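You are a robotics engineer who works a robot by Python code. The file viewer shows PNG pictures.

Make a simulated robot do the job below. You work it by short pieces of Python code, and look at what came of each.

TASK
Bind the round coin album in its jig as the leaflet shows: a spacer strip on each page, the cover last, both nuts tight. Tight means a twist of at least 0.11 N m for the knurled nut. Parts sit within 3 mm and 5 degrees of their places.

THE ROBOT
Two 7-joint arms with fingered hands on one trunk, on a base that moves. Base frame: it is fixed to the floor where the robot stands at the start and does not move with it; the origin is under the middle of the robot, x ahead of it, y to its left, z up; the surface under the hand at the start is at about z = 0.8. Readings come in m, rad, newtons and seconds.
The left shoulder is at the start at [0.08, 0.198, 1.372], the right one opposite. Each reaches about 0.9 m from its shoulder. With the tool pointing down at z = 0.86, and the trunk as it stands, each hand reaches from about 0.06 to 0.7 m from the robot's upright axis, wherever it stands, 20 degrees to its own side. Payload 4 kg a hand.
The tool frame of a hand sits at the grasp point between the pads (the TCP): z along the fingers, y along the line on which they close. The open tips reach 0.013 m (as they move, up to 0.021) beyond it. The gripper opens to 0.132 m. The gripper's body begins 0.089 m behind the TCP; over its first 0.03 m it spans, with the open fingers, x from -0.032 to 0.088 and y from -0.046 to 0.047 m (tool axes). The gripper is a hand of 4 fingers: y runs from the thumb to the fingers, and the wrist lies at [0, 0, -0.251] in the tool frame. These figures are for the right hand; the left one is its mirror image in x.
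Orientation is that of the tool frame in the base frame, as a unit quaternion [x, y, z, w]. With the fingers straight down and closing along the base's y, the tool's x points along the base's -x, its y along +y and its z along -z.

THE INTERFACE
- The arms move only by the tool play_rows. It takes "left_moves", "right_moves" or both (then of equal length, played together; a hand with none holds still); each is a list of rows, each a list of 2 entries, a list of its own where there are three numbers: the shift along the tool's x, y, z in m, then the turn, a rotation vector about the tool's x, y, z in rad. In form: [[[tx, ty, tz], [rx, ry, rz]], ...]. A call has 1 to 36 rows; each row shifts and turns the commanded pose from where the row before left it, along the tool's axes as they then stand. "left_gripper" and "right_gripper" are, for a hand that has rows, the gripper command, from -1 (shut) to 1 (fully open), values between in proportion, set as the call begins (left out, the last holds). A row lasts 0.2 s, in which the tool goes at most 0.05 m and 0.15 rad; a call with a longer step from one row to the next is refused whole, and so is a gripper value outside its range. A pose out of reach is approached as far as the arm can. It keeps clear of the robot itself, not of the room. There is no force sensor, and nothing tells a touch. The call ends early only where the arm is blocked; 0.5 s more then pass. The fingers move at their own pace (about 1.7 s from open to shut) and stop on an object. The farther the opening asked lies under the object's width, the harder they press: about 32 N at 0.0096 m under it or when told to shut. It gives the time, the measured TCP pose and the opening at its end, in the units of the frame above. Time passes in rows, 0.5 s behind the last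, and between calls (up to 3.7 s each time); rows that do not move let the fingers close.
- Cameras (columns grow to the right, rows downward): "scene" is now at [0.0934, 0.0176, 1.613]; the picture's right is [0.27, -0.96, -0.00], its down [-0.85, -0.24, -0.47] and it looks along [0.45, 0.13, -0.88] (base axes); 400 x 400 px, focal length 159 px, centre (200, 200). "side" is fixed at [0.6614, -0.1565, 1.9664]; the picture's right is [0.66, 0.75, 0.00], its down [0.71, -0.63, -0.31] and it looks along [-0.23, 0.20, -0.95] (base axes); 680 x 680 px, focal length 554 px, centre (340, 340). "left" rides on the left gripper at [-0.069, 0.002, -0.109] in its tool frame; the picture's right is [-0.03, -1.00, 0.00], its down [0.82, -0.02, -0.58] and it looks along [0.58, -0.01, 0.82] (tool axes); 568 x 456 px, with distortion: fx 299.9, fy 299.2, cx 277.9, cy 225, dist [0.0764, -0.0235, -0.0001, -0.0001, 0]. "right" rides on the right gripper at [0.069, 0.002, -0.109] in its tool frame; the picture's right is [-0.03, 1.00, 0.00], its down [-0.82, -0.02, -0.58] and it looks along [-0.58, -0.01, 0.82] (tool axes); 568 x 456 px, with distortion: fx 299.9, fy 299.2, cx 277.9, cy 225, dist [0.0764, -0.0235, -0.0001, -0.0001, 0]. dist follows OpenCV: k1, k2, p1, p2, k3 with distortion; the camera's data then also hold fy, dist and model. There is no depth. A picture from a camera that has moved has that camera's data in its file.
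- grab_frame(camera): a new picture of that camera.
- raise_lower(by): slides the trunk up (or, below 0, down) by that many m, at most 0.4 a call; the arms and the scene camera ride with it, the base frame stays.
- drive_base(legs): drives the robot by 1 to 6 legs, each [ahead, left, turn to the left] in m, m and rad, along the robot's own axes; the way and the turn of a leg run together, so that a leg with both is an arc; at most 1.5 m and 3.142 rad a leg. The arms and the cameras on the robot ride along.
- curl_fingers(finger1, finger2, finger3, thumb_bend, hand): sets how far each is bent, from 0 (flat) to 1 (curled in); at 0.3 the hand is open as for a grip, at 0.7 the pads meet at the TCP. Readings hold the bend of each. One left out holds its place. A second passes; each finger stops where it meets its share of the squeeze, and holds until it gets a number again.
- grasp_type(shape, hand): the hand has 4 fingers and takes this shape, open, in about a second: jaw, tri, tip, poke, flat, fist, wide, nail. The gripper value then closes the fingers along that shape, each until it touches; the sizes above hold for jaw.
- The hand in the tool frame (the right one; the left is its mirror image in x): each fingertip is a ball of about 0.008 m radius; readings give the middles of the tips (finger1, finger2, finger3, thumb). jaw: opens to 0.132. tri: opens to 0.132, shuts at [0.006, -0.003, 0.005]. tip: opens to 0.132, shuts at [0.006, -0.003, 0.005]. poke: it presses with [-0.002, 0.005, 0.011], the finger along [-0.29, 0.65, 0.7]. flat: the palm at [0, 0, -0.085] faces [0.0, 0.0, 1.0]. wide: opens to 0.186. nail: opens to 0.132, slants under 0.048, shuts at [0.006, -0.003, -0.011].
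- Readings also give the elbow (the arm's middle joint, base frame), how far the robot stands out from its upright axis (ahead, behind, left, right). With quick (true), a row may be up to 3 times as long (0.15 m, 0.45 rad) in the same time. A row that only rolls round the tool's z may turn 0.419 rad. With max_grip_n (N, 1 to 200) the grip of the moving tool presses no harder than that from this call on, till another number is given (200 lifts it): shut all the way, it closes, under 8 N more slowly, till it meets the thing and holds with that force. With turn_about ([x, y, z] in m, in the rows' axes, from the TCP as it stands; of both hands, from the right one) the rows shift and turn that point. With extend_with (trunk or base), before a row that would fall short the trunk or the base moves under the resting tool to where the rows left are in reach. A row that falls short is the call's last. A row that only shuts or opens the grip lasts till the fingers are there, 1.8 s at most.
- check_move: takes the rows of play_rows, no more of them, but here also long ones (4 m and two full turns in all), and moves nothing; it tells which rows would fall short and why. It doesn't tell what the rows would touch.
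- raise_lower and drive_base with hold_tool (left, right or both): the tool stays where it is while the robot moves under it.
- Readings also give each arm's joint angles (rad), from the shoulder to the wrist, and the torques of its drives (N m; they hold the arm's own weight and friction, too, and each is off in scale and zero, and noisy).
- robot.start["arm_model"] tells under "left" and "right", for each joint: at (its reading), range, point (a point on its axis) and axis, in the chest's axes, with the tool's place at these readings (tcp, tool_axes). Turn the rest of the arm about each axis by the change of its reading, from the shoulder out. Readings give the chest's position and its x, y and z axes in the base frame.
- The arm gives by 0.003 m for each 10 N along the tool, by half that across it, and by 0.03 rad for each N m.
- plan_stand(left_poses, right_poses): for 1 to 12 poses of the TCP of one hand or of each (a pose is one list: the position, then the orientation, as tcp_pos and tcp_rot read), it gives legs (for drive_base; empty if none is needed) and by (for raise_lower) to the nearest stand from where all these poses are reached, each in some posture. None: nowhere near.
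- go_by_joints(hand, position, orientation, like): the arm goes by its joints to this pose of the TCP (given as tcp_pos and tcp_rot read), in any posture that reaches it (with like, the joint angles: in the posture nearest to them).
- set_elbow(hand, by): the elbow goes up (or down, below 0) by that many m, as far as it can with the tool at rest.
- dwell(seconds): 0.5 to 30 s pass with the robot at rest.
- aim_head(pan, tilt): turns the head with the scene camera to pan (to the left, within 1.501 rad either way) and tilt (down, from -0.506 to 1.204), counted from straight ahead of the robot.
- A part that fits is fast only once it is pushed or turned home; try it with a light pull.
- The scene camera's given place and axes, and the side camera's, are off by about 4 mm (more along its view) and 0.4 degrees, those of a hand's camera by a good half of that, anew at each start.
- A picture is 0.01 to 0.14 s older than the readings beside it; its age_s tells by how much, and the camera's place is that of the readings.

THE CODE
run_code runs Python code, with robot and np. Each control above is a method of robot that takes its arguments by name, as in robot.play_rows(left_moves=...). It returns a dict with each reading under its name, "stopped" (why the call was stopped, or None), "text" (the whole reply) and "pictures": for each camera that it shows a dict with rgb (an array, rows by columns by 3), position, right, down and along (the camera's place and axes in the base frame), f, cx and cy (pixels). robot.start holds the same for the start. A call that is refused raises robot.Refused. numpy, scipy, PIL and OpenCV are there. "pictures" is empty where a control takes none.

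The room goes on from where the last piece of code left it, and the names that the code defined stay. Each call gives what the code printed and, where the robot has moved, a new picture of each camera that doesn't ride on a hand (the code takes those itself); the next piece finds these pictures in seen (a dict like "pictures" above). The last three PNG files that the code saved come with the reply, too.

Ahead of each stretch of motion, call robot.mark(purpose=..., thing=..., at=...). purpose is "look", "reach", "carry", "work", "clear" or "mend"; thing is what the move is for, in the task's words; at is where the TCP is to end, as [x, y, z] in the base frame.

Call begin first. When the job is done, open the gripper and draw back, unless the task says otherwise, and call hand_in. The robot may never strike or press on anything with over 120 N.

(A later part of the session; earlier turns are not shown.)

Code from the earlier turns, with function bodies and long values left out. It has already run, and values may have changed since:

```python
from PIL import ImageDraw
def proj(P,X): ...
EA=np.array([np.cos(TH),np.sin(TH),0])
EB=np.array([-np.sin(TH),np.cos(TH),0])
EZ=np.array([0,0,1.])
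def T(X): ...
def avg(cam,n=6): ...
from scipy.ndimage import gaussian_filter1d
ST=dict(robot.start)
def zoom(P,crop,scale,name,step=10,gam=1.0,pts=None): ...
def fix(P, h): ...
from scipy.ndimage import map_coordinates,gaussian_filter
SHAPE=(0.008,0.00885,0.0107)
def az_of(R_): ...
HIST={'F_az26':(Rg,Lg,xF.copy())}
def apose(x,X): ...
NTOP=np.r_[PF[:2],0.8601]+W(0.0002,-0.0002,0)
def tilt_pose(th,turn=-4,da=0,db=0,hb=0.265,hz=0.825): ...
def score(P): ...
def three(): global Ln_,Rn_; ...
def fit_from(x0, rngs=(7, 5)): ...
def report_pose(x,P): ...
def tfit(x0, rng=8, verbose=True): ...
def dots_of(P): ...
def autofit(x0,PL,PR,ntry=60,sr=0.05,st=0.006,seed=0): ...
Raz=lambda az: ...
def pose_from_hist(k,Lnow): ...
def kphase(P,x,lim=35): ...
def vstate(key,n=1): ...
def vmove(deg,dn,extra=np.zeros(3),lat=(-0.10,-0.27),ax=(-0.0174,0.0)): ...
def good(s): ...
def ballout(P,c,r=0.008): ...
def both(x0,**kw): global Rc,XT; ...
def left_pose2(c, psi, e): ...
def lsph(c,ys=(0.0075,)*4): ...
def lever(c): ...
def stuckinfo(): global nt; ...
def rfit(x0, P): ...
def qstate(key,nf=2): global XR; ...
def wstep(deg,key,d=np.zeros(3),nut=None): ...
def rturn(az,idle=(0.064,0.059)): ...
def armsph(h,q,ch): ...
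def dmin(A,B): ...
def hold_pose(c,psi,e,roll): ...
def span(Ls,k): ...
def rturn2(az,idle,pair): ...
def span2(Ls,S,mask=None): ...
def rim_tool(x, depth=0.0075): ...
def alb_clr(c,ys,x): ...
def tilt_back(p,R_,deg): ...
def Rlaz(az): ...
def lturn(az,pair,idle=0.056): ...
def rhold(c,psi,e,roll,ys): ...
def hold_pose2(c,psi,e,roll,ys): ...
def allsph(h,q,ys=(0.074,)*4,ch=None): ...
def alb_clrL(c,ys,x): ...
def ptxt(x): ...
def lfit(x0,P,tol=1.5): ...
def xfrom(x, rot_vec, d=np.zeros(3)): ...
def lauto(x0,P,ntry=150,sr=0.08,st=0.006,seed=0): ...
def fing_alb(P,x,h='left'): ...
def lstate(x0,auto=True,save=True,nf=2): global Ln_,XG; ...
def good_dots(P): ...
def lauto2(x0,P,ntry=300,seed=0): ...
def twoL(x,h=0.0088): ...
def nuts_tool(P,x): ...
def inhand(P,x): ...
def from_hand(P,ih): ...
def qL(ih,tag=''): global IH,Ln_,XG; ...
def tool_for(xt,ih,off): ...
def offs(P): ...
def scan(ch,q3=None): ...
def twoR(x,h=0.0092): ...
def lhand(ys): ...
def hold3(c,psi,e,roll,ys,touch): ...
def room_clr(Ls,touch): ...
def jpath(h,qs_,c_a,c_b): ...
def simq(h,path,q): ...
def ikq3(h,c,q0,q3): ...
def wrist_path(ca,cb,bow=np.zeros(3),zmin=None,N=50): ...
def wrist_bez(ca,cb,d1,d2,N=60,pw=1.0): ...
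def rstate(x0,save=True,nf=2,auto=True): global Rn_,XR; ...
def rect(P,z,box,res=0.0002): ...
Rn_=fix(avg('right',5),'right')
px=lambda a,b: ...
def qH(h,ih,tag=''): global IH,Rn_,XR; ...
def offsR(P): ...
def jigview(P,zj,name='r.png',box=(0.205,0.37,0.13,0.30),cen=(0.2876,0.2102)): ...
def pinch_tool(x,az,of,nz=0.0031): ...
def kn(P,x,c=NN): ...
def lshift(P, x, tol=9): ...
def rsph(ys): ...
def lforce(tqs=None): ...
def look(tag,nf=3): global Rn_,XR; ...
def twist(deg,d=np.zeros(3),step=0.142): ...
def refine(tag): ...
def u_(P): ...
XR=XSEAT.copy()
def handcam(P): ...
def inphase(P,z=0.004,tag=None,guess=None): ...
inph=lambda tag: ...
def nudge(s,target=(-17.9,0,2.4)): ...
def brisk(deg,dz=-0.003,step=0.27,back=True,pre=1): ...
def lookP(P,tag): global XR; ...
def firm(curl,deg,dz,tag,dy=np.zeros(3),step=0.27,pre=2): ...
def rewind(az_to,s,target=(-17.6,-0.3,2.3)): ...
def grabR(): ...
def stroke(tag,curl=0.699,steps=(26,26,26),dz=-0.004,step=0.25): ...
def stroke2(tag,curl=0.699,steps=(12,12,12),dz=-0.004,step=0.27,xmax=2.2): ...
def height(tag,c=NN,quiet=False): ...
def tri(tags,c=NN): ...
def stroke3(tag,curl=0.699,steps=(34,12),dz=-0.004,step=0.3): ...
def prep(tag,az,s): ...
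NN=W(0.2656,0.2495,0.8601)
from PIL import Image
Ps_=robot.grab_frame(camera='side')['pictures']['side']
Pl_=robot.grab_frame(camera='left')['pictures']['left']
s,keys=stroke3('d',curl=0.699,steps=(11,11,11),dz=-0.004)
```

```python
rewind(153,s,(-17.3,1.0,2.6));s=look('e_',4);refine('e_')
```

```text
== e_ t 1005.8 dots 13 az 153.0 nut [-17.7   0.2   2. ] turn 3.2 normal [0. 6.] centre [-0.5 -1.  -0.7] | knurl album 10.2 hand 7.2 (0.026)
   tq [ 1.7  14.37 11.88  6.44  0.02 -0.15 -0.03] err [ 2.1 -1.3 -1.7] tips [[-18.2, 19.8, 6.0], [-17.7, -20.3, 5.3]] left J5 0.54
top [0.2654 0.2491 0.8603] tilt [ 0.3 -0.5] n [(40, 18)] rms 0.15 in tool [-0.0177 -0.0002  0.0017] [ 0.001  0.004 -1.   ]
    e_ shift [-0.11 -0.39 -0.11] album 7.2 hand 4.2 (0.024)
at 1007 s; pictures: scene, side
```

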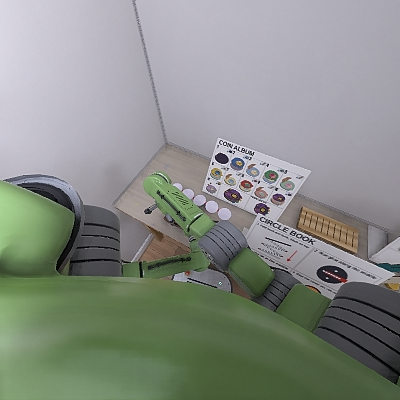

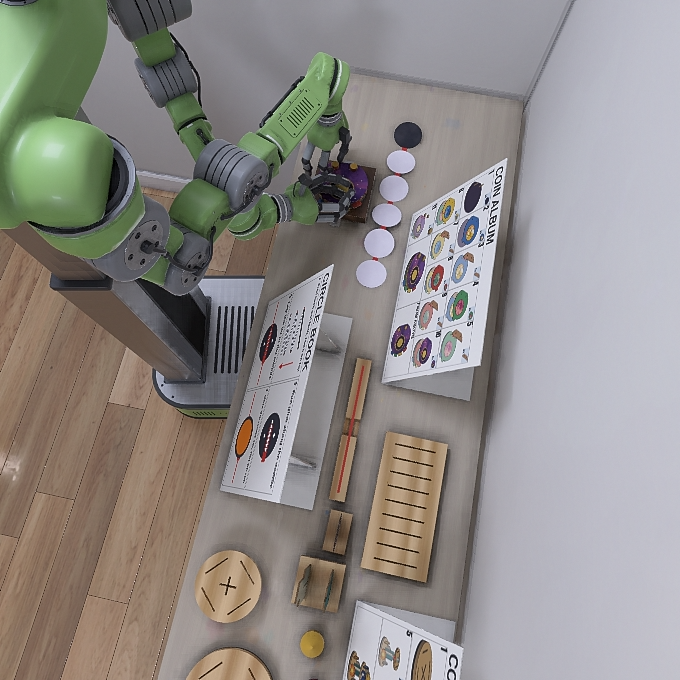

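```python
s,keys=stroke3('e',curl=0.682,steps=(38,22,22),dz=-0.0005,step=0.2)
```

```text
side load, stopping
-- ep dots 13 az 153.3 nut [-17.2   0.5   3.3] turn 2.9 normal [2. 5.]
top [0.2653 0.2492 0.8605] tilt [ 0.3 -0.2] n [(38, 17)] rms 0.20 in tool [-0.0171  0.0001  0.003 ] [-0.005  0.009 -1.   ]
    ep shift [-0.11 -0.38 -0.11] album 3.7 hand 0.4 (0.018)
      t 1007.9 [0.77, 12.43, 10.73, 5.65, 0.41, 0.23, -0.03] [[-17.9, 14.9, 6.3], [-18.2, -13.6, 5.2]]
-- e0 dots 8 az 115.7 nut [-16.    0.8   3.3] turn 2.3 normal [1. 3.]
top [0.2659 0.2492 0.8598] tilt [-0.1  0.1] n [(35, 19)] rms 0.24 in tool [-0.0163  0.0009  0.0036] [ 0.012  0.013 -1.   ]
    e0 shift [-0.08  0.13 -0.06] album 9.8 hand 14.1 (0.025)
      t 1010.1 [-0.51, 11.63, 9.59, 5.33, 0.79, 0.78, -0.1] [[-18.8, 13.9, 6.0], [-18.5, -13.4, 5.5]]
-- e1 dots 9 az 93.9 nut [-16.6   0.8   3.1] turn 2.4 normal [3. 3.]
top [0.2653 0.2485 0.8591] tilt [-0.2 -0.3] n [(34, 15)] rms 0.26 in tool [-0.0176  0.0005  0.004 ] [ 0.011  0.006 -1.   ]
    e1 shift [-0.13 -0.35 -0.12] album 7.0 hand 3.1 (0.043)
      t 1011.2 [1.6, 11.38, 9.07, 4.96, 0.23, 0.2, 0.02] [[-18.8, 13.9, 6.0], [-17.9, -13.6, 6.3]]
-- e2 dots 10 az 71.6 nut [-12.4   0.6   2.3] turn 2.5 normal [1. 3.]
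top [0.265  0.2489 0.8591] tilt [-0.8 -2.2] n [(31, 9)] rms 0.43 in tool [-0.0131  0.0002  0.0033] [-0.025 -0.002 -1.   ]
    e2 shift [ 0.   -0.34 -0.01] album 13.2 hand 1.6 (0.051)
      t 1012.4 [0.42, 14.09, 11.0, 6.73, 0.39, 1.22, -0.07] [[-18.2, 13.4, 5.7], [-17.6, -13.6, 4.7]]
== eo t 1014.4 dots 10 az 73.7 nut [-14.3   2.1   2.3] turn 0.5 normal [-1.  4.] centre [ 1.3  0.9 -1.9] | knurl album 14.7 hand 1.0 (0.028)
   tq [ 0.77 13.38 10.82  5.8   0.24  0.07 -0.07] err [ 1.8 -0.9 -1.9] tips [[-18.3, 19.1, 4.4], [-18.3, -21.2, 5.9]] left J5 0.53
top [0.2655 0.2493 0.8598] tilt [-0.5 -0.1] n [(35, 7)] rms 0.25 in tool [-0.0145  0.0021  0.0027] [ 0.019 -0.009 -1.   ]
    eo shift [0.02 0.01 0.02] album 14.8 hand 1.0 (0.028)
at 1016 s; pictures: scene, side
```

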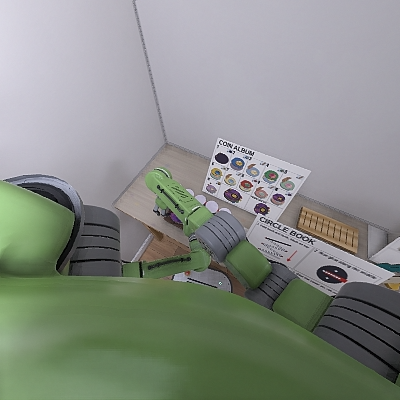

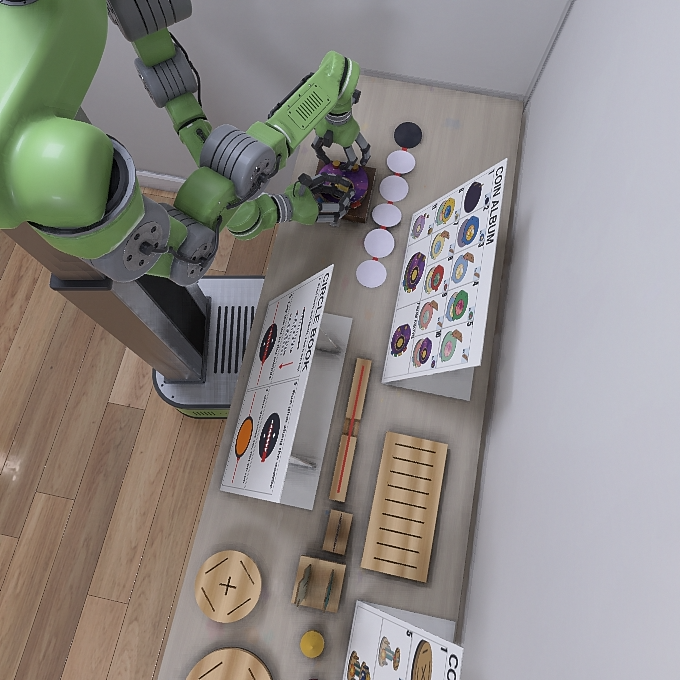

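```python
rewind(154,s,(-17.3,1.0,2.6));s=look('f_',4);refine('f_')
```

```text
== f_ t 1019.1 dots 14 az 153.9 nut [-16.2  -0.1   2. ] turn 0.6 normal [1. 3.] centre [-0.4  1.  -1.1] | knurl album 13.4 hand 9.5 (0.025)
   tq [ 1.03 14.64 11.91  6.2   0.17 -0.04  0.02] err [ 2.8 -0.9 -3.1] tips [[-18.7, 19.9, 5.5], [-18.1, -19.4, 5.2]] left J5 0.51
top [0.2653 0.2495 0.8601] tilt [ 0.1 -0.1] n [(40, 18)] rms 0.19 in tool [-0.0159 -0.0003  0.002 ] [-0.003  0.007 -1.   ]
    f_ shift [ 0.14 -0.14  0.11] album 12.6 hand 8.7 (0.024)
at 1020 s; pictures: scene, side
```

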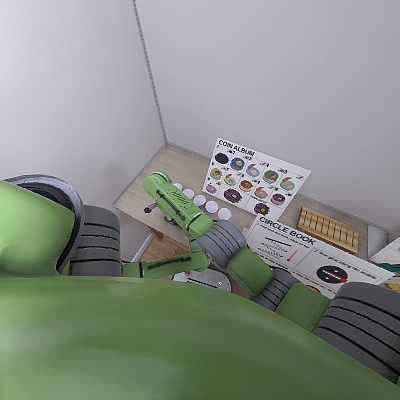

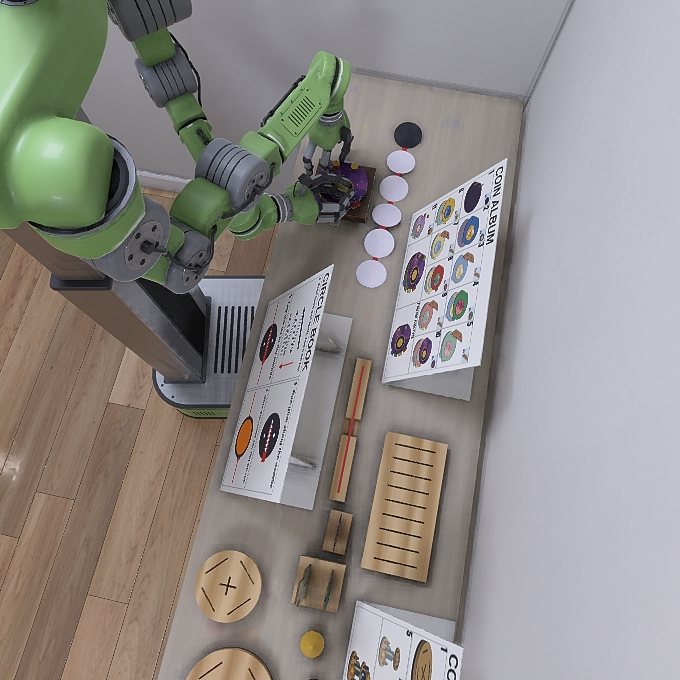

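```python
nudge(s,(-17.9,0,2.3))
s,keys=stroke3('f',curl=0.683,steps=(38,22,16),dz=-0.0005,step=0.2)
```

```text
-- fp dots 13 az 154.1 nut [-18.    0.    4.5] turn 0.4 normal [2. 7.]
top [0.2656 0.2491 0.8599] tilt [ 0.1 -0.2] n [(39, 19)] rms 0.25 in tool [-0.0182 -0.0003  0.0047] [-0.004  0.008 -1.   ]
    fp shift [-0.01 -0.33 -0.03] album 7.8 hand 3.8 (0.025)
      t 1025.7 [0.91, 11.41, 9.58, 5.05, 0.24, 0.06, 0.01] [[-17.7, 13.4, 6.7], [-18.6, -15.6, 5.8]]
-- f0 dots 10 az 116.1 nut [-16.3   0.8   3. ] turn 0.4 normal [4. 6.]
top [0.2653 0.2489 0.8597] tilt [-0.2 -0. ] n [(34, 16)] rms 0.23 in tool [-0.0167  0.0003  0.0034] [ 0.014  0.01  -1.   ]
    f0 shift [-0.08 -0.5  -0.08] album 11.7 hand 0.5 (0.021)
      t 1027.6 [1.37, 11.8, 9.49, 5.19, -0.07, -0.11, -0.07] [[-17.5, 15.4, 6.2], [-18.6, -13.9, 6.5]]
-- f1 dots 10 az 94.1 nut [-17.5   0.9   2.8] turn 0.4 normal [ 4. -3.]
top [0.2653 0.2482 0.8584] tilt [-0.4  0.5] n [(36, 17)] rms 0.29 in tool [-0.0188  0.0005  0.0044] [ 0.02   0.003 -1.   ]
    f1 shift [ 0.02 -0.32  0.  ] album 8.4 hand 4.4 (0.040)
      t 1028.9 [0.65, 12.47, 9.94, 5.45, 0.17, 0.17, 0.02] [[-17.5, 15.4, 6.2], [-18.6, -13.9, 6.5]]
-- f2 dots 10 az 77.5 nut [-17.5  -0.1   3.4] turn 0.9 normal [-3.  5.]
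top [0.2654 0.2487 0.8592] tilt [-0.1 -0.1] n [(32, 16)] rms 0.20 in tool [-0.0184 -0.      0.0042] [ 0.018 -0.002 -1.   ]
    f2 shift [-0.12  0.06 -0.09] album 5.4 hand 2.9 (0.031)
      t 1030.1 [1.06, 11.64, 9.22, 4.7, 0.21, 0.06, 0.05] [[-18.5, 13.7, 6.8], [-18.4, -14.1, 5.7]]
== fo t 1032.2 dots 10 az 77.6 nut [-17.3   0.5   2.4] turn 0.8 normal [-2.  5.] centre [ 1.2  0.1 -2. ] | knurl album 5.1 hand 2.5 (0.032)
   tq [ 0.85 14.61 11.52  6.45  0.16  0.06  0.03] err [ 1.5 -2.2 -2.7] tips [[-18.1, 20.0, 4.5], [-18.6, -20.1, 4.3]] left J5 0.53
top [0.2654 0.2489 0.8597] tilt [ 0.2 -0.3] n [(35, 14)] rms 0.27 in tool [-0.018   0.0004  0.0029] [ 0.02   0.003 -1.   ]
    fo shift [-0.19 -0.01 -0.15] album 5.1 hand 2.5 (0.033)
at 1034 s; pictures: scene, side
```

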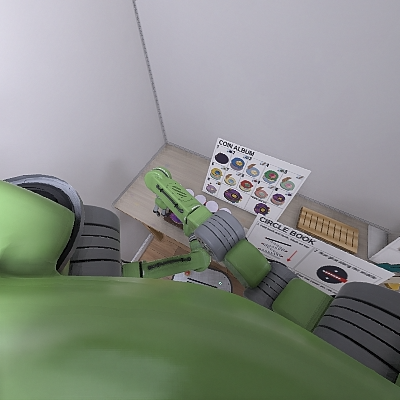

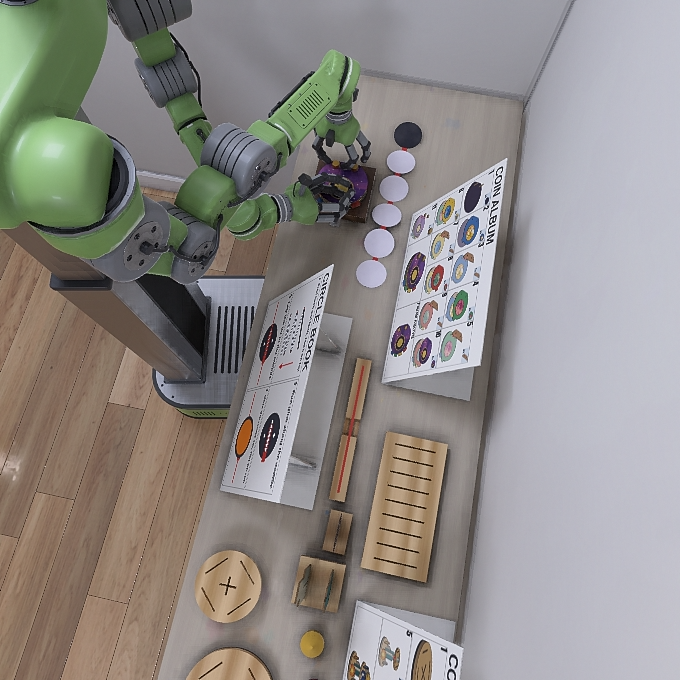

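```python
print(list(HIST.keys())[-90:])
for t_ in ['p0','o0','o4','o5','o6','a_','e_','f_','ao','b_','c_','d_','o8','do','o9','bo','co','z0','eo','fo']:
    try:
        a=height(t_,NN);b=height(t_,NTOP)
        print(t_,'az %.1f near %.2f (%.2f) far %.2f (%.2f) diff %.2f'%(a[0],1000*a[1],a[2],1000*b[1],b[2],1000*(a[1]-b[1])))
    except Exception as e: print(t_,e)
```

```text
['t3', 't3r', 'p1h', 't1h', 't2h', 't3h', 't3bh', 'o3h', 'o4', 'o4r', 'o5', 'o5r', 'p5', 'o6', 'p5r', 'o6r', 'p7', 'p7r', 't8', 't8r', 'o8', 'o8r', 'p9', 'p9r', 't9', 't9r', 'o9', 'o9r', 'a_', 'a_r', 'ap', 'apr', 'a0', 'a0r', 'ao', 'aor', 'b_', 'b_r', 'bp', 'bpr', 'b0', 'b0r', 'b1', 'b1r', 'b2', 'b2r', 'bo', 'bor', 'c_', 'c_r', 'cp', 'cpr', 'c0', 'c0r', 'co', 'cor', 'z0', 'z0r', 'd_', 'd_r', 'dp', 'dpr', 'd0', 'd0r', 'do', 'dor', 'e_', 'e_r', 'ep', 'epr', 'e0', 'e0r', 'e1', 'e1r', 'e2', 'e2r', 'eo', 'eor', 'f_', 'f_r', 'fp', 'fpr', 'f0', 'f0r', 'f1', 'f1r', 'f2', 'f2r', 'fo', 'for']
p0 az 156.3 near 860.01 (-0.18) far 860.08 (-0.17) diff -0.06
o0 az 156.3 near 859.96 (-0.14) far 860.07 (-0.14) diff -0.11
o4 az 138.7 near 860.13 (-0.11) far 860.31 (-0.20) diff -0.18
o5 az 138.7 near 860.33 (-0.12) far 860.44 (-0.16) diff -0.11
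o6 az 138.7 near 860.33 (-0.07) far 860.45 (-0.14) diff -0.12
a_ az 151.9 near 860.24 (-0.27) far 860.28 (-0.21) diff -0.04
e_ az 153.0 near 860.37 (-0.39) far 860.38 (-0.32) diff -0.01
f_ az 153.9 near 859.82 (-0.15) far 860.11 (-0.26) diff -0.29
ao az 127.1 near 860.33 (0.28) far 860.59 (-0.04) diff -0.25
b_ az 108.2 near 859.92 (0.35) far 859.91 (-0.91) diff 0.02
c_ az 112.2 near 860.52 (-0.19) far 860.10 (0.00) diff 0.42
d_ az 105.9 near 860.44 (-0.24) far 861.23 (0.99) diff -0.78
o8 az 101.8 near 860.28 (-0.27) far 860.52 (-0.00) diff -0.24
do az 94.8 near 860.44 (-0.15) far 860.76 (0.28) diff -0.32
o9 az 77.6 near 860.47 (-0.06) far 860.77 (0.16) diff -0.30
bo az 70.2 near 860.20 (0.13) far 860.98 (0.21) diff -0.78
co az 76.1 near 860.48 (-0.03) far 860.73 (0.07) diff -0.25
z0 az 76.0 near 860.61 (0.00) far 860.84 (0.07) diff -0.23
eo az 73.7 near 860.04 (-0.00) far 860.86 (0.10) diff -0.83
fo az 77.6 near 860.49 (0.00) far 860.74 (0.04) diff -0.25
at 1034 s; pictures: none, as the robot has not moved
```

```python
print(SHAPE, list(HIST.keys())[:-90])
import linecache
ks=[k for k in linecache.cache if k.startswith('code')];print(len(ks))
P=fix(avg('right',12),'right');x,n=rfit(XR,P)
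u0,v0=proj(P,apose(x,(NN+NTOP)/2)).astype(int)
zoom(P,(u0-80,v0-55,u0+80,v0+45),9,'r.png',gam=0.65)
print(ST['time'])
```

```text
(0.008, 0.00885, 0.0107) ['F_az26', 'F_start2', 'F_grip2', 'F_end2', 'F_start3', 'F_grip3', 'F_mid3', 'F_end3', 'F_start4', 'F_grip4', 'F_start4b', 'F_grip4b', 'F_4a', 'F_4b', 'F_4c', 'F_start5', 'F_grip5', 'F_5a', 'F_5b', 'F_t0', 'F_t1', 'F_t2', 'F_t3', 'F_t4', 'F_t5', 'F_t6', 'N_0', 'N_1a', 'N_1b', 'N_2s', 'N_2g', 'N_2a', 'N_2r', 'N_3s', 'N_3g', 'N_3a', 'N_3b', 'N_4s', 'N_4g', 'N_4a', 'N_4b', 'N_5s', 'N_t0', 'N_t1', 'N_t2', 'N_t3', 'N_t4', 'N_t5', 'N_t6', 'N_t7', 'N_t8', 'N_t9', 'N_t10', 'N_t11', 'N_t12', 'N_t13', 'N_t14', 'two_hover', 'N_u0', 'N_u1', 'N_u2', 'N_u3', 'N_u4', 'N_u5', 'N_u6', 'N_u7', 'N_u8', 'N_u9', 'N_u10', 'N_u11', 'N_u12', 'N_u13', 'N_u14', 'N_u15', 'N_v0', 'N_v1', 'N_v2', 'N_v3', 'N_v4', 'N_v5', 'N_v6', 'N_v7', 'N_v8', 'N_w0', 'N_w0b', 'N_w1', 'N_w2', 'n0', 'p0', 'p0b', 'o0', 'p1', 't1', 't2', 'p0r', 'p0br', 'o0r', 'p1r', 't1r', 't2r']
506
1032.2
at 1040 s; pictures: r.png
```

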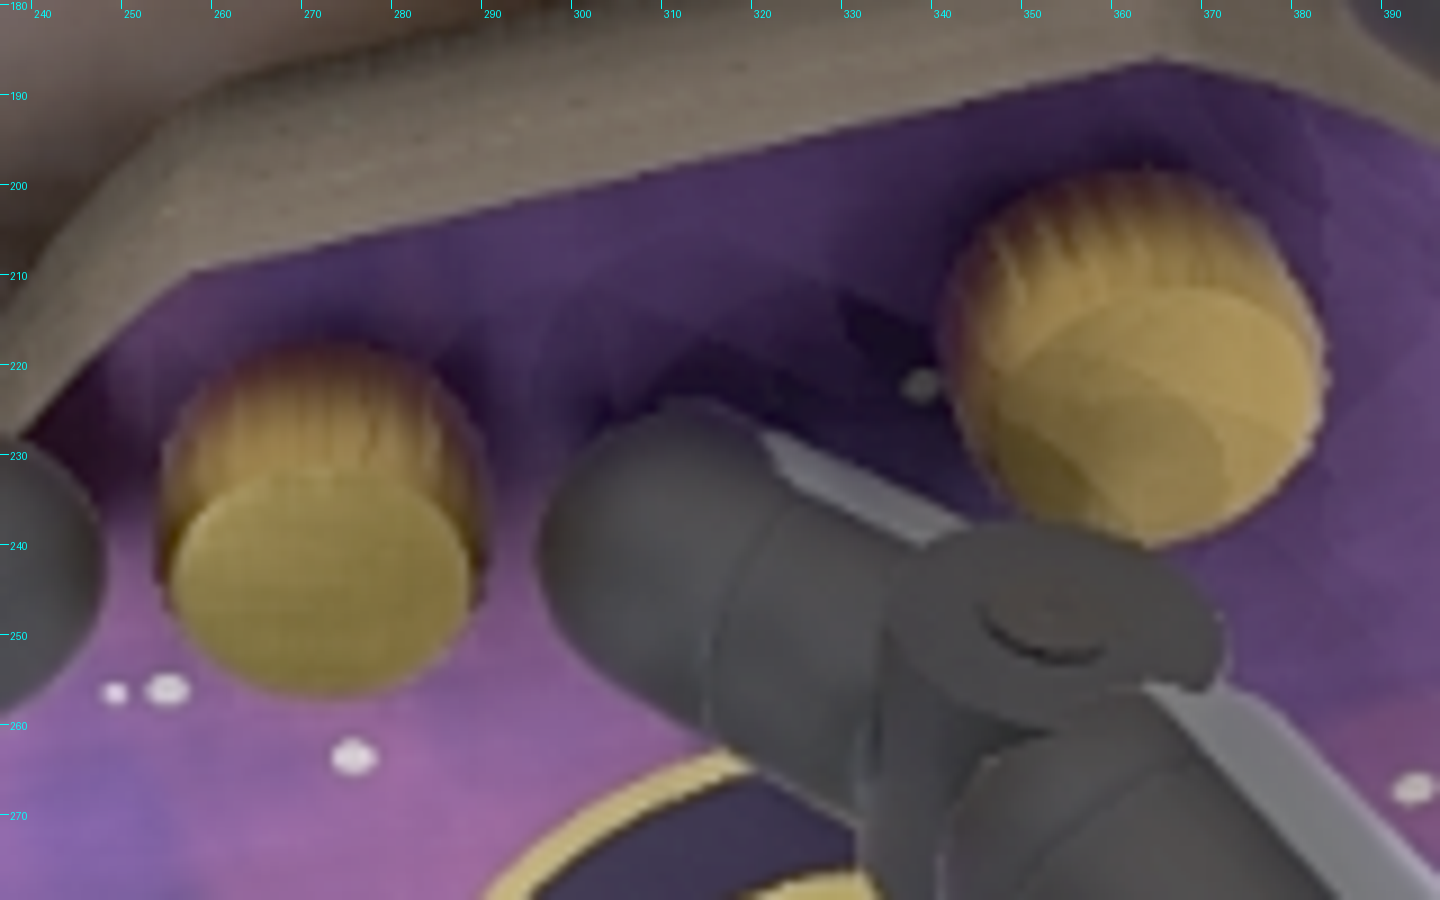

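```python
for k in list(HIST.keys())[:-90]:
    P,L_,x=HIST[k]
    print(k,'az %.1f'%az_of(P['toolR']),np.round(1000*T(np.array(x[:3])),2),np.round(np.degrees(x[3:5]),1), P.get('time',''))
```

```text
F_az26 az 26.7 [308.94 249.29 861.05] [ 0.1 -0.9] 
F_start2 az 351.8 [309.26 249.61 861.78] [ 0.  -0.3] 
F_grip2 az 351.0 [309.35 249.72 861.59] [-0.1 -0.2] 
F_end2 az 22.5 [308.54 249.42 860.25] [-0.2 -0.1] 
F_start3 az 350.7 [308.91 249.72 860.82] [-0.  -0.2] 
F_grip3 az 351.0 [309.09 249.64 860.83] [-0.1  0.2] 
F_mid3 az 187.4 [309.27 249.87 860.5 ] [-0.4 -0.7] 
F_end3 az 24.0 [308.56 249.46 860.07] [-0.7 -0.6] 
F_start4 az 352.2 [308.94 249.71 860.37] [ 0.1 -0.3] 
F_grip4 az 353.0 [309.32 249.6  859.84] [-0.7 -0.2] 
F_start4b az 352.8 [309.34 249.72 860.31] [ 0.2 -0.2] 
F_grip4b az 352.4 [309.37 249.77 860.27] [-0.2 -0.6] 
F_4a az 216.5 [308.86 250.23 860.39] [ 0.2 -1. ] 
F_4b az 210.3 [308.94 250.37 860.18] [-0.6  0.2] 
F_4c az 25.4 [308.79 249.43 859.44] [0. 0.] 
F_start5 az 352.8 [309.42 249.78 860.06] [-0.3 -0.4] 
F_grip5 az 352.2 [309.29 249.95 859.91] [-0.2 -0. ] 
F_5a az 344.7 [309.27 249.83 860.22] [-0.  -1.3] 
F_5b az 276.4 [309.04 252.36 860.28] [ 4.7 -1.7] 
F_t0 az 345.1 [309.04 250.3  859.97] [ 0.2 -1.1] 
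F_t1 az 345.1 [309.14 250.23 859.87] [ 0.5 -1. ] 
F_t2 az 337.5 [309.03 250.21 859.88] [-0.1 -1.6] 
F_t3 az 337.3 [309.   250.25 859.9 ] [-0.6 -0.7] 
F_t4 az 329.6 [309.03 250.24 859.99] [ 0.3 -0.5] 
F_t5 az 318.6 [308.86 249.99 860.02] [-0.  -1.5] 
F_t6 az 317.8 [309.07 250.04 859.88] [-0.1  0.7] 
N_0 az 345.8 [265.61 249.21 862.45] [-0.3 -0. ] 
N_1a az 194.9 [264.85 248.12 862.45] [ -2.8 -14.6] 
N_1b az 35.2 [265.24 249.03 861.38] [-0.1 -0.5] 
N_2s az 351.2 [265.38 249.21 861.85] [-0.2 -0.5] 
N_2g az 350.9 [265.64 249.66 861.84] [-0.7 -0.5] 
N_2a az 190.7 [265.6  249.45 861.38] [-0.8  0.7] 
N_2r az 190.8 [265.1  249.51 862.16] [ 0.7 -0.4] 
N_3s az 352.6 [265.46 249.52 861.54] [ 0.1 -0.1] 
N_3g az 352.4 [265.53 249.65 861.58] [-0.3 -0.5] 
N_3a az 189.6 [265.58 249.47 861.34] [-0.5  1. ] 
N_3b az 24.7 [265.42 249.19 859.5 ] [0.1 0. ] 
N_4s az 354.7 [265.46 249.49 861.02] [-0.1 -0.7] 
N_4g az 354.4 [265.79 249.38 861.12] [-0.5 -0.8] 
N_4a az 188.8 [265.83 249.58 860.73] [-0.4  0.7] 
N_4b az 19.3 [265.56 249.44 858.49] [0.3 0.5] 
N_5s az 349.6 [265.75 249.97 860.46] [-0.  -0.8] 
N_t0 az 349.5 [265.95 249.86 860.34] [ 1.2 -1.4] 
N_t1 az 337.0 [265.69 249.93 860.18] [-1.6 -0.4] 
N_t2 az 338.3 [265.54 249.9  860.08] [-0.5  0.8] 
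N_t3 az 338.3 [265.48 249.98 860.18] [-0.5 -0. ] 
N_t4 az 338.7 [265.42 250.06 860.15] [ 0.2 -0.6] 
N_t5 az 340.4 [265.09 249.89 860.23] [-0.1 -0.5] 
N_t6 az 340.4 [265.14 250.17 860.21] [-0.8 -0.7] 
N_t7 az 340.4 [265.17 249.95 860.16] [-1.1  0.1] 
N_t8 az 317.8 [265.1  249.83 860.28] [-0.1  0. ] 
N_t9 az 235.7 [265.57 250.11 859.29] [ 0.4 -1. ] 
N_t10 az 213.3 [265.05 249.7  860.37] [-0.1 -0.5] 
N_t11 az 205.7 [265.2  249.72 860.18] [ 0.  -0.1] 
N_t12 az 183.6 [265.37 249.59 859.96] [-0.3 -0.8] 
N_t13 az 183.5 [265.15 249.71 860.29] [-0.  -0.5] 
N_t14 az 172.0 [265.11 249.61 860.18] [-0.3 -0.6] 
two_hover az 0.7 [265.46 249.28 859.7 ] [ 0.6 -0.2] 
N_u0 az 351.0 [265.32 249.31 860.12] [-0.2 -0.5] 
N_u1 az 351.0 [265.43 249.44 860.2 ] [ 1.5 -2. ] 
N_u2 az 351.8 [265.48 249.45 860.24] [ 0.6 -0.2] 
N_u3 az 351.9 [265.48 249.5  860.16] [ 1.3 -1.2] 
N_u4 az 351.9 [265.51 249.41 860.17] [-0.2 -0.6] 
N_u5 az 352.0 [265.4  249.44 860.29] [ 0.9 -0.6] 
N_u6 az 352.4 [265.56 248.48 859.55] [-0.1 -3.9] 
N_u7 az 352.7 [265.39 249.42 860.12] [ 0.5 -0.7] 
N_u8 az 342.5 [265.47 249.36 860.22] [-0.4 -0.3] 
N_u9 az 320.5 [265.44 249.36 860.24] [ 0.2 -0.1] 
N_u10 az 309.3 [265.31 249.27 860.2 ] [-0.5 -0.9] 
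N_u11 az 298.8 [265.28 249.05 860.08] [-1.4 -2.4] 
N_u12 az 277.1 [265.1  249.21 859.99] [-1.  -2.3] 
N_u13 az 247.2 [265.17 249.47 860.16] [1.8 1. ] 
N_u14 az 207.1 [265.67 249.29 859.7 ] [ 0.4 -1. ] 
N_u15 az 167.5 [264.64 251.04 862.78] [ 9.5 -7.8] 
N_v0 az 351.9 [265.42 249.96 860.23] [ 0.1 -0.3] 
N_v1 az 352.0 [265.5  249.89 860.18] [-0.4 -0.3] 
N_v2 az 351.7 [265.39 250.01 860.34] [ 0.5 -0.7] 
N_v3 az 352.2 [265.47 250.08 860.14] [ 0.5 -0. ] 
N_v4 az 352.5 [265.53 250.02 860.35] [ 0.1 -0.9] 
N_v5 az 342.8 [265.46 250.04 860.39] [0.  0.1] 
N_v6 az 333.6 [265.4  250.01 860.33] [ 0.8 -0.4] 
N_v7 az 328.4 [265.72 249.98 860.72] [ 0.  -1.3] 
N_v8 az 331.9 [265.83 250.03 861.51] [4.4 6.3] 
N_w0 az 353.7 [265.77 249.95 860.15] [-0.5 -0.3] 
N_w0b az 353.6 [265.5 250.  860.2] [0. 0.] 
N_w1 az 353.9 [265.5 250.  860.2] [0. 0.] 
N_w2 az 319.7 [265.5 250.  860.2] [0. 0.] 
n0 az 156.4 [265.5 250.  860.2] [0. 0.] 
p0 az 156.3 [265.5 250.  860.2] [0. 0.] 
p0b az 156.3 [265.5 250.  860.2] [0. 0.] 
o0 az 156.3 [265.5 250.  860.2] [0. 0.] 
p1 az 156.2 [265.5 250.  860.2] [0. 0.] 
t1 az 118.6 [265.5 250.  860.2] [0. 0.] 
t2 az 80.7 [265.5 250.  860.2] [0. 0.] 
p0r az 156.3 [265.32 249.45 860.27] [0. 0.] 
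p0br az 156.3 [265.33 249.46 860.27] [0. 0.] 
o0r az 156.3 [265.34 249.53 860.26] [0. 0.] 
p1r az 156.2 [265.34 249.49 860.27] [0. 0.] 
t1r az 118.6 [264.97 249.47 860.39] [0. 0.] 
t2r az 80.7 [265.45 249.62 860.5 ] [0. 0.]
at 1040 s; pictures: none, as the robot has not moved
```

```python
codes={int(k[4:]):''.join(linecache.cache[k][2]) for k in ks if k[4:].isdigit()}
idx=[i for i in sorted(codes) if any(w in codes[i] for w in ["F_t","N_t"]) and i<480]
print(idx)
out=''
for i in range(idx[0]-1,idx[0]+9):
    if i in codes: out+='# %d\n'%i+codes[i][:1400]+'\n'
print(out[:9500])
```

```text
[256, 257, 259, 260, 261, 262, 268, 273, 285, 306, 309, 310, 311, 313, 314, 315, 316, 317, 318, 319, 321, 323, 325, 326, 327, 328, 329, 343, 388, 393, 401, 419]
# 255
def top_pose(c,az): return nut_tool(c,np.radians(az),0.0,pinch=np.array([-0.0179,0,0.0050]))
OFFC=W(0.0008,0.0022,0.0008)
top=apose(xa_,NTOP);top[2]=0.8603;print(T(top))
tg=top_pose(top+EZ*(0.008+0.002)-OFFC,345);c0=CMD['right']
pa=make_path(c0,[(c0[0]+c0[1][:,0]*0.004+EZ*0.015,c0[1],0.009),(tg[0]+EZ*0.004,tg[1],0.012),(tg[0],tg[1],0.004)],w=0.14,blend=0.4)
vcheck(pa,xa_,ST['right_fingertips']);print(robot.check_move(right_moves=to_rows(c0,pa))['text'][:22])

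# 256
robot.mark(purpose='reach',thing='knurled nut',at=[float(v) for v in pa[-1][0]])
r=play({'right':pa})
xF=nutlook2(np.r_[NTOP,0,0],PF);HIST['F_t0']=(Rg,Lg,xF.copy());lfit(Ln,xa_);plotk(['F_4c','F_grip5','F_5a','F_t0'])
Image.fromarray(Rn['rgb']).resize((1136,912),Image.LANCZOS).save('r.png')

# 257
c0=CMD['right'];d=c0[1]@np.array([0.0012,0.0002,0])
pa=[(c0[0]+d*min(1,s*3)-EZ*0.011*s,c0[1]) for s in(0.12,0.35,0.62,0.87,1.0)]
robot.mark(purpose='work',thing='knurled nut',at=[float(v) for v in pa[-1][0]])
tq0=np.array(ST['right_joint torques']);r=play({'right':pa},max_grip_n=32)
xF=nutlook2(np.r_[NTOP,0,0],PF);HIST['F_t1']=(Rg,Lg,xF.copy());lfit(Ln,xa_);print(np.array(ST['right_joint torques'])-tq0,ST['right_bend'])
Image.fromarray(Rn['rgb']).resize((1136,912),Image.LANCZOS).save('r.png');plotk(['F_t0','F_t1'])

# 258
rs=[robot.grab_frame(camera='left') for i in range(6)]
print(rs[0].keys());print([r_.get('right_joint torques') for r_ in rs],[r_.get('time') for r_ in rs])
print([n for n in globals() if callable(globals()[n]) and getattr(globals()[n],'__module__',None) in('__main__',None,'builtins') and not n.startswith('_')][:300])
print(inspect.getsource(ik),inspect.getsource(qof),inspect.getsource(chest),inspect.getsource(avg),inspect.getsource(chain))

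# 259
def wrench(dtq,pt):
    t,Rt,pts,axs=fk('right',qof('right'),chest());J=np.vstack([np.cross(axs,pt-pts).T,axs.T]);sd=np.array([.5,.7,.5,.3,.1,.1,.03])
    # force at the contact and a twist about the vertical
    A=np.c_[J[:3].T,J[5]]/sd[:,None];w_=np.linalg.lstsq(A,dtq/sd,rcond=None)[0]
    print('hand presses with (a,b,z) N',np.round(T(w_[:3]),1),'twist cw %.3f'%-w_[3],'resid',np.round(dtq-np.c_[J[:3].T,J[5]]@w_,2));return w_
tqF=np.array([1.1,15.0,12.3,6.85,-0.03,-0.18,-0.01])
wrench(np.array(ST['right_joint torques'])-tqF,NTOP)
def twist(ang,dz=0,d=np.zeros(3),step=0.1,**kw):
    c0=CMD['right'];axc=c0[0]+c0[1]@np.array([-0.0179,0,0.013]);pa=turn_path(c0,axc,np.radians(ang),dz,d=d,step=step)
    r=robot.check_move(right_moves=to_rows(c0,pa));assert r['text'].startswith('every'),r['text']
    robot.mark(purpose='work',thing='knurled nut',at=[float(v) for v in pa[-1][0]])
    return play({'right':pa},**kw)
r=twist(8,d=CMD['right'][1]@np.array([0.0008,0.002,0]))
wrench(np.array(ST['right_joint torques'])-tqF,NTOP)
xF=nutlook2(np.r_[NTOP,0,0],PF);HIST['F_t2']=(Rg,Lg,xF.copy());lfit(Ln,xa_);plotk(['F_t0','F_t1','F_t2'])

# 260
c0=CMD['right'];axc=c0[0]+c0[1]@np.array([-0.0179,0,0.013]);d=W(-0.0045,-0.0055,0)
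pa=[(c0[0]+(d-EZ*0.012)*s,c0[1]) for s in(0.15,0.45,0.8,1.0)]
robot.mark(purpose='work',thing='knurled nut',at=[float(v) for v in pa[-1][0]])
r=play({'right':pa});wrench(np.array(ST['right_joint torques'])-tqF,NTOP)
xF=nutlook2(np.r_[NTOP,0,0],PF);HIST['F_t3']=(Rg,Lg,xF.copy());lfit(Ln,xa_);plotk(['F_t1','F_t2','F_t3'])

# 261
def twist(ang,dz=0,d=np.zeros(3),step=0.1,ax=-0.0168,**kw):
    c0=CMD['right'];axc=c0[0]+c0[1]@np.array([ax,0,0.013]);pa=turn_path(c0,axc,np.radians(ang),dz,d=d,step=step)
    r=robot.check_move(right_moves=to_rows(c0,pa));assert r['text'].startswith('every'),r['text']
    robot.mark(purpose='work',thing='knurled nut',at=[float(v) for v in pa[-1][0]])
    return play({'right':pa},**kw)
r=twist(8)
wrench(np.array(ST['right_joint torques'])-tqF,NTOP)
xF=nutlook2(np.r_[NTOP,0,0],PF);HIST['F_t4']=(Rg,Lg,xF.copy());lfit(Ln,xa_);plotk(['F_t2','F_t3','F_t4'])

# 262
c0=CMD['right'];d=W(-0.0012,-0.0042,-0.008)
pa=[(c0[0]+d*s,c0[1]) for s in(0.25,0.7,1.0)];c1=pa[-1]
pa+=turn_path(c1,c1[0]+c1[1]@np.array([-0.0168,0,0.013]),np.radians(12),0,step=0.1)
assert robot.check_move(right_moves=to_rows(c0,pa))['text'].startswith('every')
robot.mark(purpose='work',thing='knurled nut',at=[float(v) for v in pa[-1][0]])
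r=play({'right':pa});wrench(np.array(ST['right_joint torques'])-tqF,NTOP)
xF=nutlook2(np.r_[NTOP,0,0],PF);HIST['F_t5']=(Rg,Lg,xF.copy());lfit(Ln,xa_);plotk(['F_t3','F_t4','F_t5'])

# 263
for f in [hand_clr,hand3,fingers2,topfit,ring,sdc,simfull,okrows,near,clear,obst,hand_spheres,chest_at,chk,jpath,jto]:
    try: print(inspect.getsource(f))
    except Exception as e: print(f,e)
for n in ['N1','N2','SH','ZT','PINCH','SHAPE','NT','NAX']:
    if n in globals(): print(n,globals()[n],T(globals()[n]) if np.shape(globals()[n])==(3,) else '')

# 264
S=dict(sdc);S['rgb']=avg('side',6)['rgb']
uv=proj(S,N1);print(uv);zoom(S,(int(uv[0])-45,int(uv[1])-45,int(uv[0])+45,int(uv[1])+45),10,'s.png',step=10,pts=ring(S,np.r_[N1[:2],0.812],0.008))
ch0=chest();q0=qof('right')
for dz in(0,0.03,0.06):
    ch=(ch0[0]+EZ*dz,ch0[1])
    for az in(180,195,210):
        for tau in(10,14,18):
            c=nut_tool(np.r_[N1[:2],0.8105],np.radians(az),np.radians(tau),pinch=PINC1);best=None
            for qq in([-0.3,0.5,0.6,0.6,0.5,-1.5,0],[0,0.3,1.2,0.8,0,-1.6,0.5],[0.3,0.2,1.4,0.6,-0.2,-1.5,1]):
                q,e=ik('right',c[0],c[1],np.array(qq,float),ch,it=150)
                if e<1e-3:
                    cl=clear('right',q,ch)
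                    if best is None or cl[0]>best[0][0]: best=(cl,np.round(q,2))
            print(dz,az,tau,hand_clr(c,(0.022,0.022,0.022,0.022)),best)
at 1040 s; pictures: none, as the robot has not moved
```

```python
Sd=avg('side',10);zoom(Sd,(375,150,515,395),6,'s.png',step=20,gam=0.9)
im=Image.open('s.png');im.rotate(90,expand=True).save('s.png')
Ln=fix(avg('left',8),'left');zoom(Ln,(360,0,568,230),5,'l.png',step=20,gam=1.0)
```

```text
at 1047 s; pictures: s.png, l.png
```

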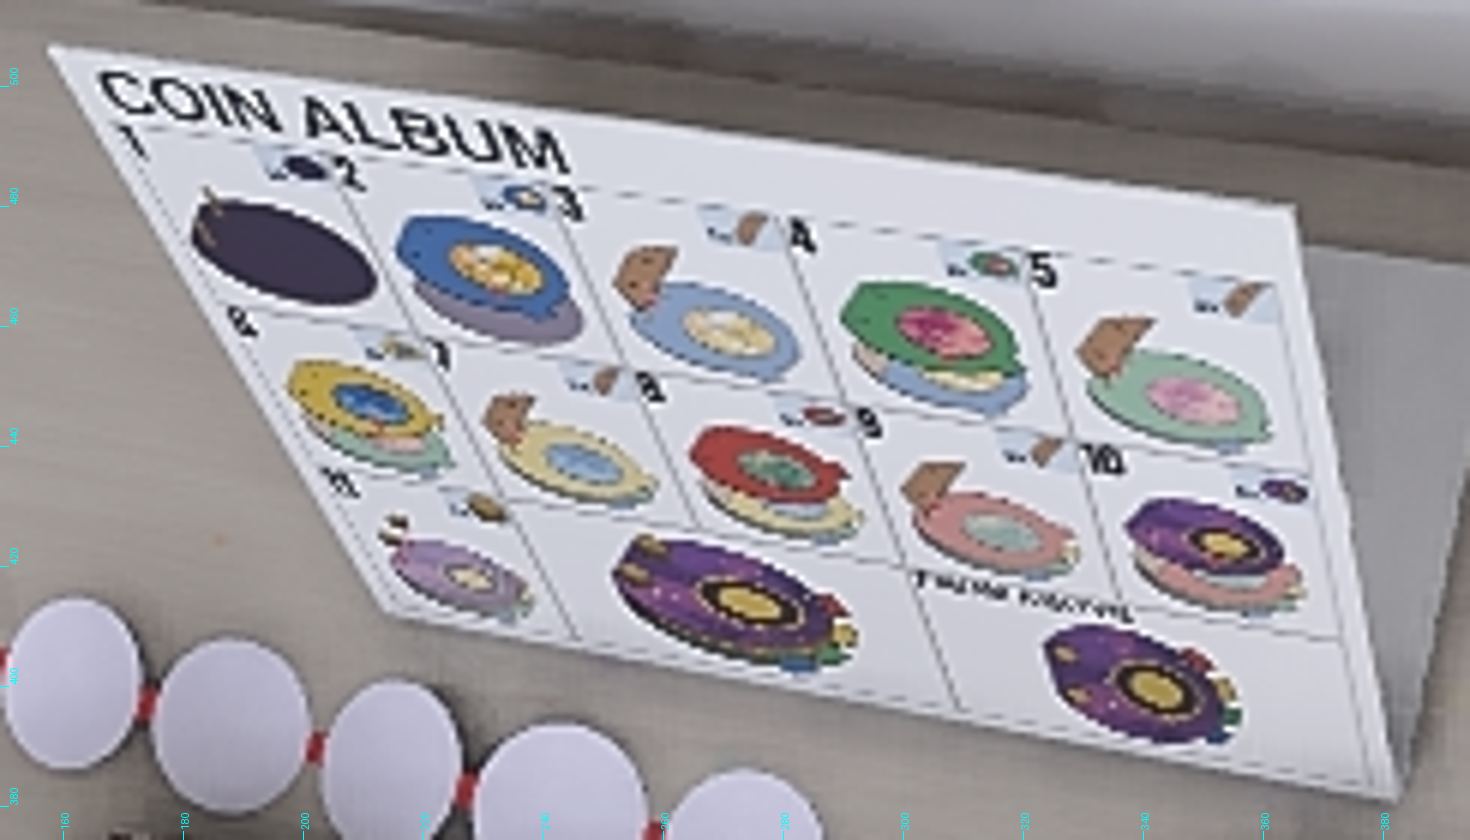

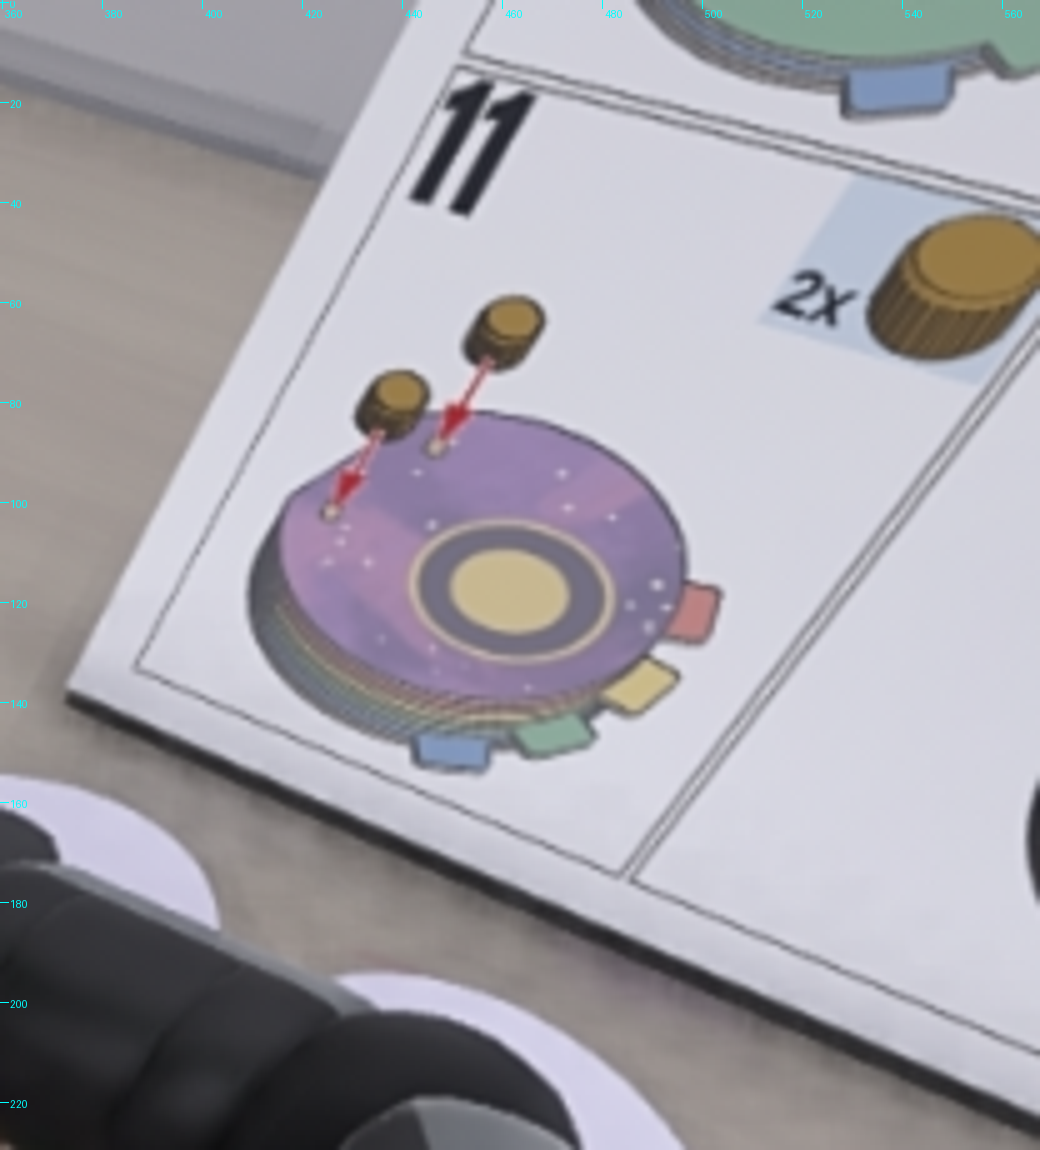

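```python
keys=['z0r','d_r','dpr','d0r','dor','e_r','epr','e0r','e1r','e2r','eor','f_r','fpr','f0r','f1r','f2r','for']
ims=[]
for k in keys:
    P,_,x=HIST[k];u,v=proj(P,x[:3]-EZ*0.004)
    uu,vv=np.meshgrid(u+np.arange(-24,24,1/6),v+np.arange(-25,23,1/6))
    A=np.stack([map_coordinates(P['rgb'][...,c].astype(float),[vv,uu],order=3) for c in range(3)],-1)
    A=np.clip(255*(np.clip(A,0,None)/170)**0.8,0,255).astype(np.uint8);im=Image.fromarray(A);ImageDraw.Draw(im).text((3,3),k+' %.0f'%az_of(P['toolR']),fill='white');ims.append(np.array(im))
ims+= [ims[0]*0]*(20-len(ims))
Image.fromarray(np.vstack([np.hstack(ims[i*5:i*5+5]) for i in range(4)])).save('z.png')
```

```text
at 1047 s; pictures: z.png
```

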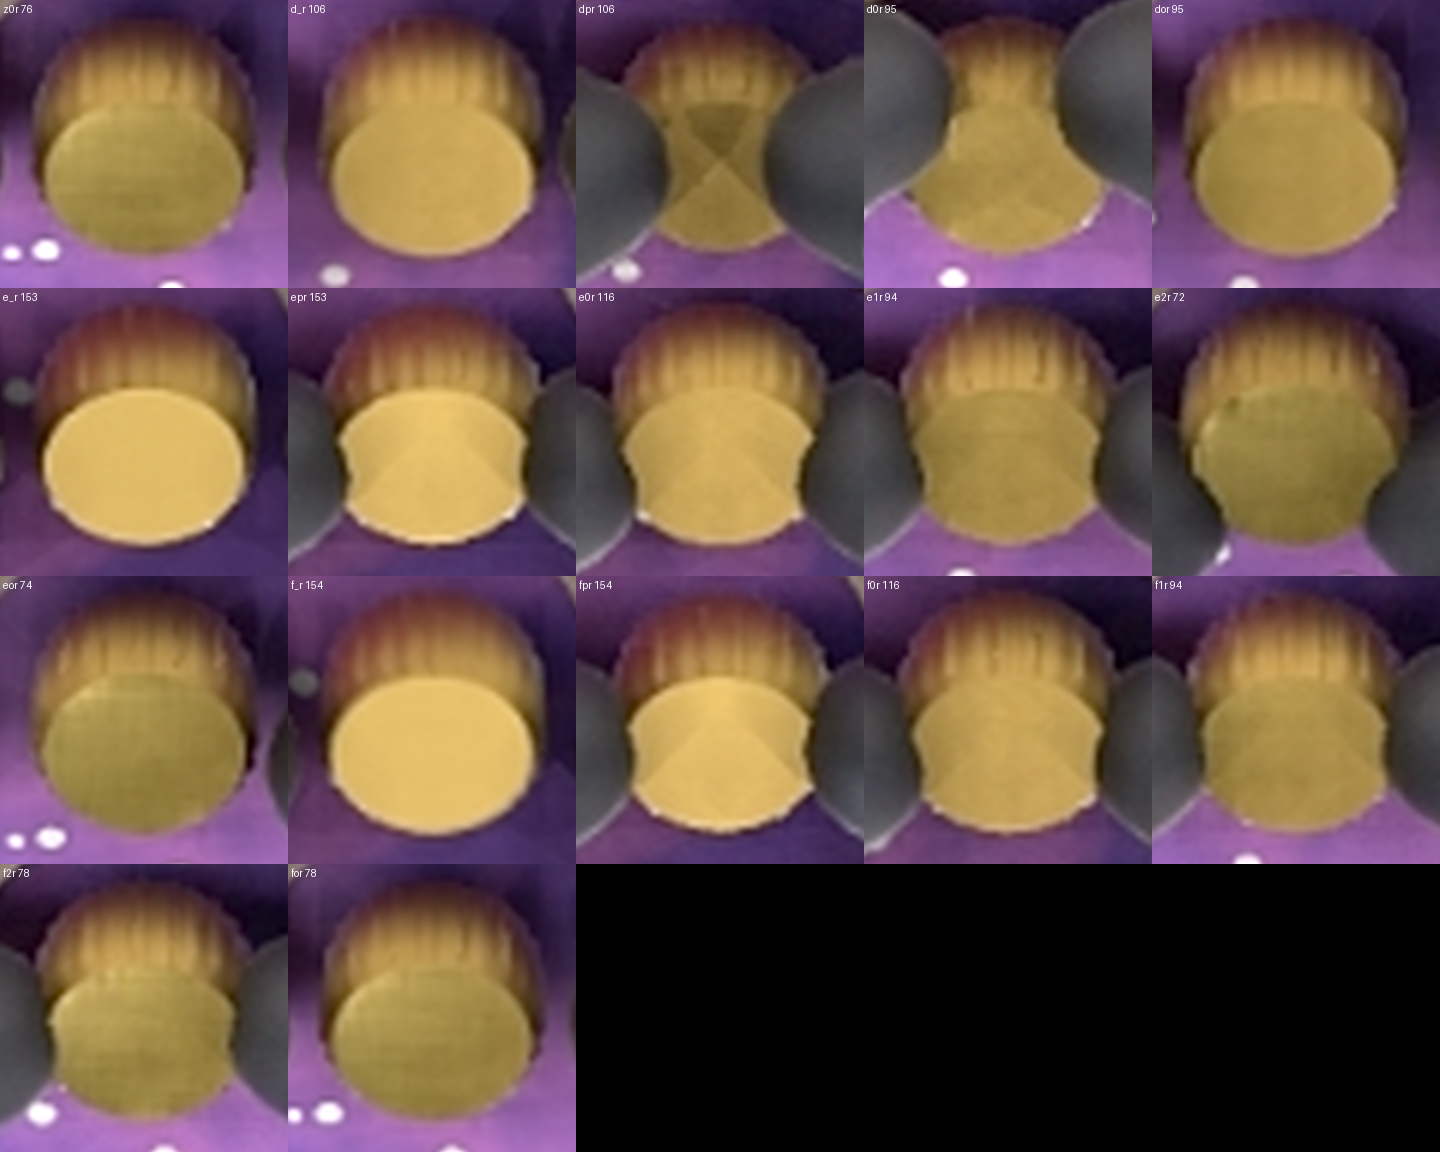

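```python
def topimg(P,c,n=96,r=0.0072):
    g=np.linspace(-r,r,n);a,b=np.meshgrid(g,-g);X=c+a[...,None]*EA+b[...,None]*EB;uv=proj(P,X.reshape(-1,3)).reshape(n,n,2)
    v=map_coordinates(P['rgb'][...,:2].astype(float).sum(2),[uv[...,1],uv[...,0]],order=3);m=np.hypot(a,b)<r*0.97
    v=np.log(v+5);lo=gaussian_filter(v*m,9)/np.maximum(gaussian_filter(m*1.0,9),1e-3);return (v-lo)*m,m,a,b
def grain(P,c):
    v,m,a,b=topimg(P,c);w=np.clip(1-(np.hypot(a,b)/0.007)**4,0,None);sc=[]
    for th in np.arange(0,180,2.):
        t=-a*np.sin(np.radians(th))+b*np.cos(np.radians(th));k=np.round(t/0.0003).astype(int)+30
        s_=np.bincount(k.ravel(),(v*w).ravel(),61);n_=np.bincount(k.ravel(),w.ravel(),61);p=s_/np.maximum(n_,1);p=p-gaussian_filter1d(p,3);sc.append((n_*p*p).sum()/n_.sum())
    sc=np.array(sc);return 2*sc.argmax(),np.sqrt(sc.max()),np.sqrt(np.median(sc)),v
keys=['t2r','o9r','b2r','bor','c0r','cor','z0r','e2r','eor','f2r','for'];ims=[]
for k in keys:
    P,_,x=HIST[k];th,a1,a0,v=grain(P,x[:3]);print(k,'az %.0f'%az_of(P['toolR']),th,'%.4f %.4f'%(a1,a0))
    im=Image.fromarray(np.clip(128+v*3000,0,255).astype(np.uint8)).resize((288,288),Image.BICUBIC).convert('RGB');ImageDraw.Draw(im).text((3,3),k+' %d'%th,fill='red');ims.append(np.array(im))
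ims+=[ims[0]*0]*(12-len(ims));Image.fromarray(np.vstack([np.hstack(ims[i*4:i*4+4]) for i in range(3)])).save('z.png')
```

```text
Traceback (most recent call last):
  File "code511", line 13, in <module>
    P,_,x=HIST[k];th,a1,a0,v=grain(P,x[:3]);print(k,'az %.0f'%az_of(P['toolR']),th,'%.4f %.4f'%(a1,a0))
                             ~~~~~^^^^^^^^^
  File "code511", line 9, in grain
    s_=np.bincount(k.ravel(),(v*w).ravel(),61);n_=np.bincount(k.ravel(),w.ravel(),61);p=s_/np.maximum(n_,1);p=p-gaussian_filter1d(p,3);sc.append((n_*p*p).sum()/n_.sum())
ValueError: 'list' argument must have no negative elements
at 1047 s; pictures: none, as the robot has not moved
```

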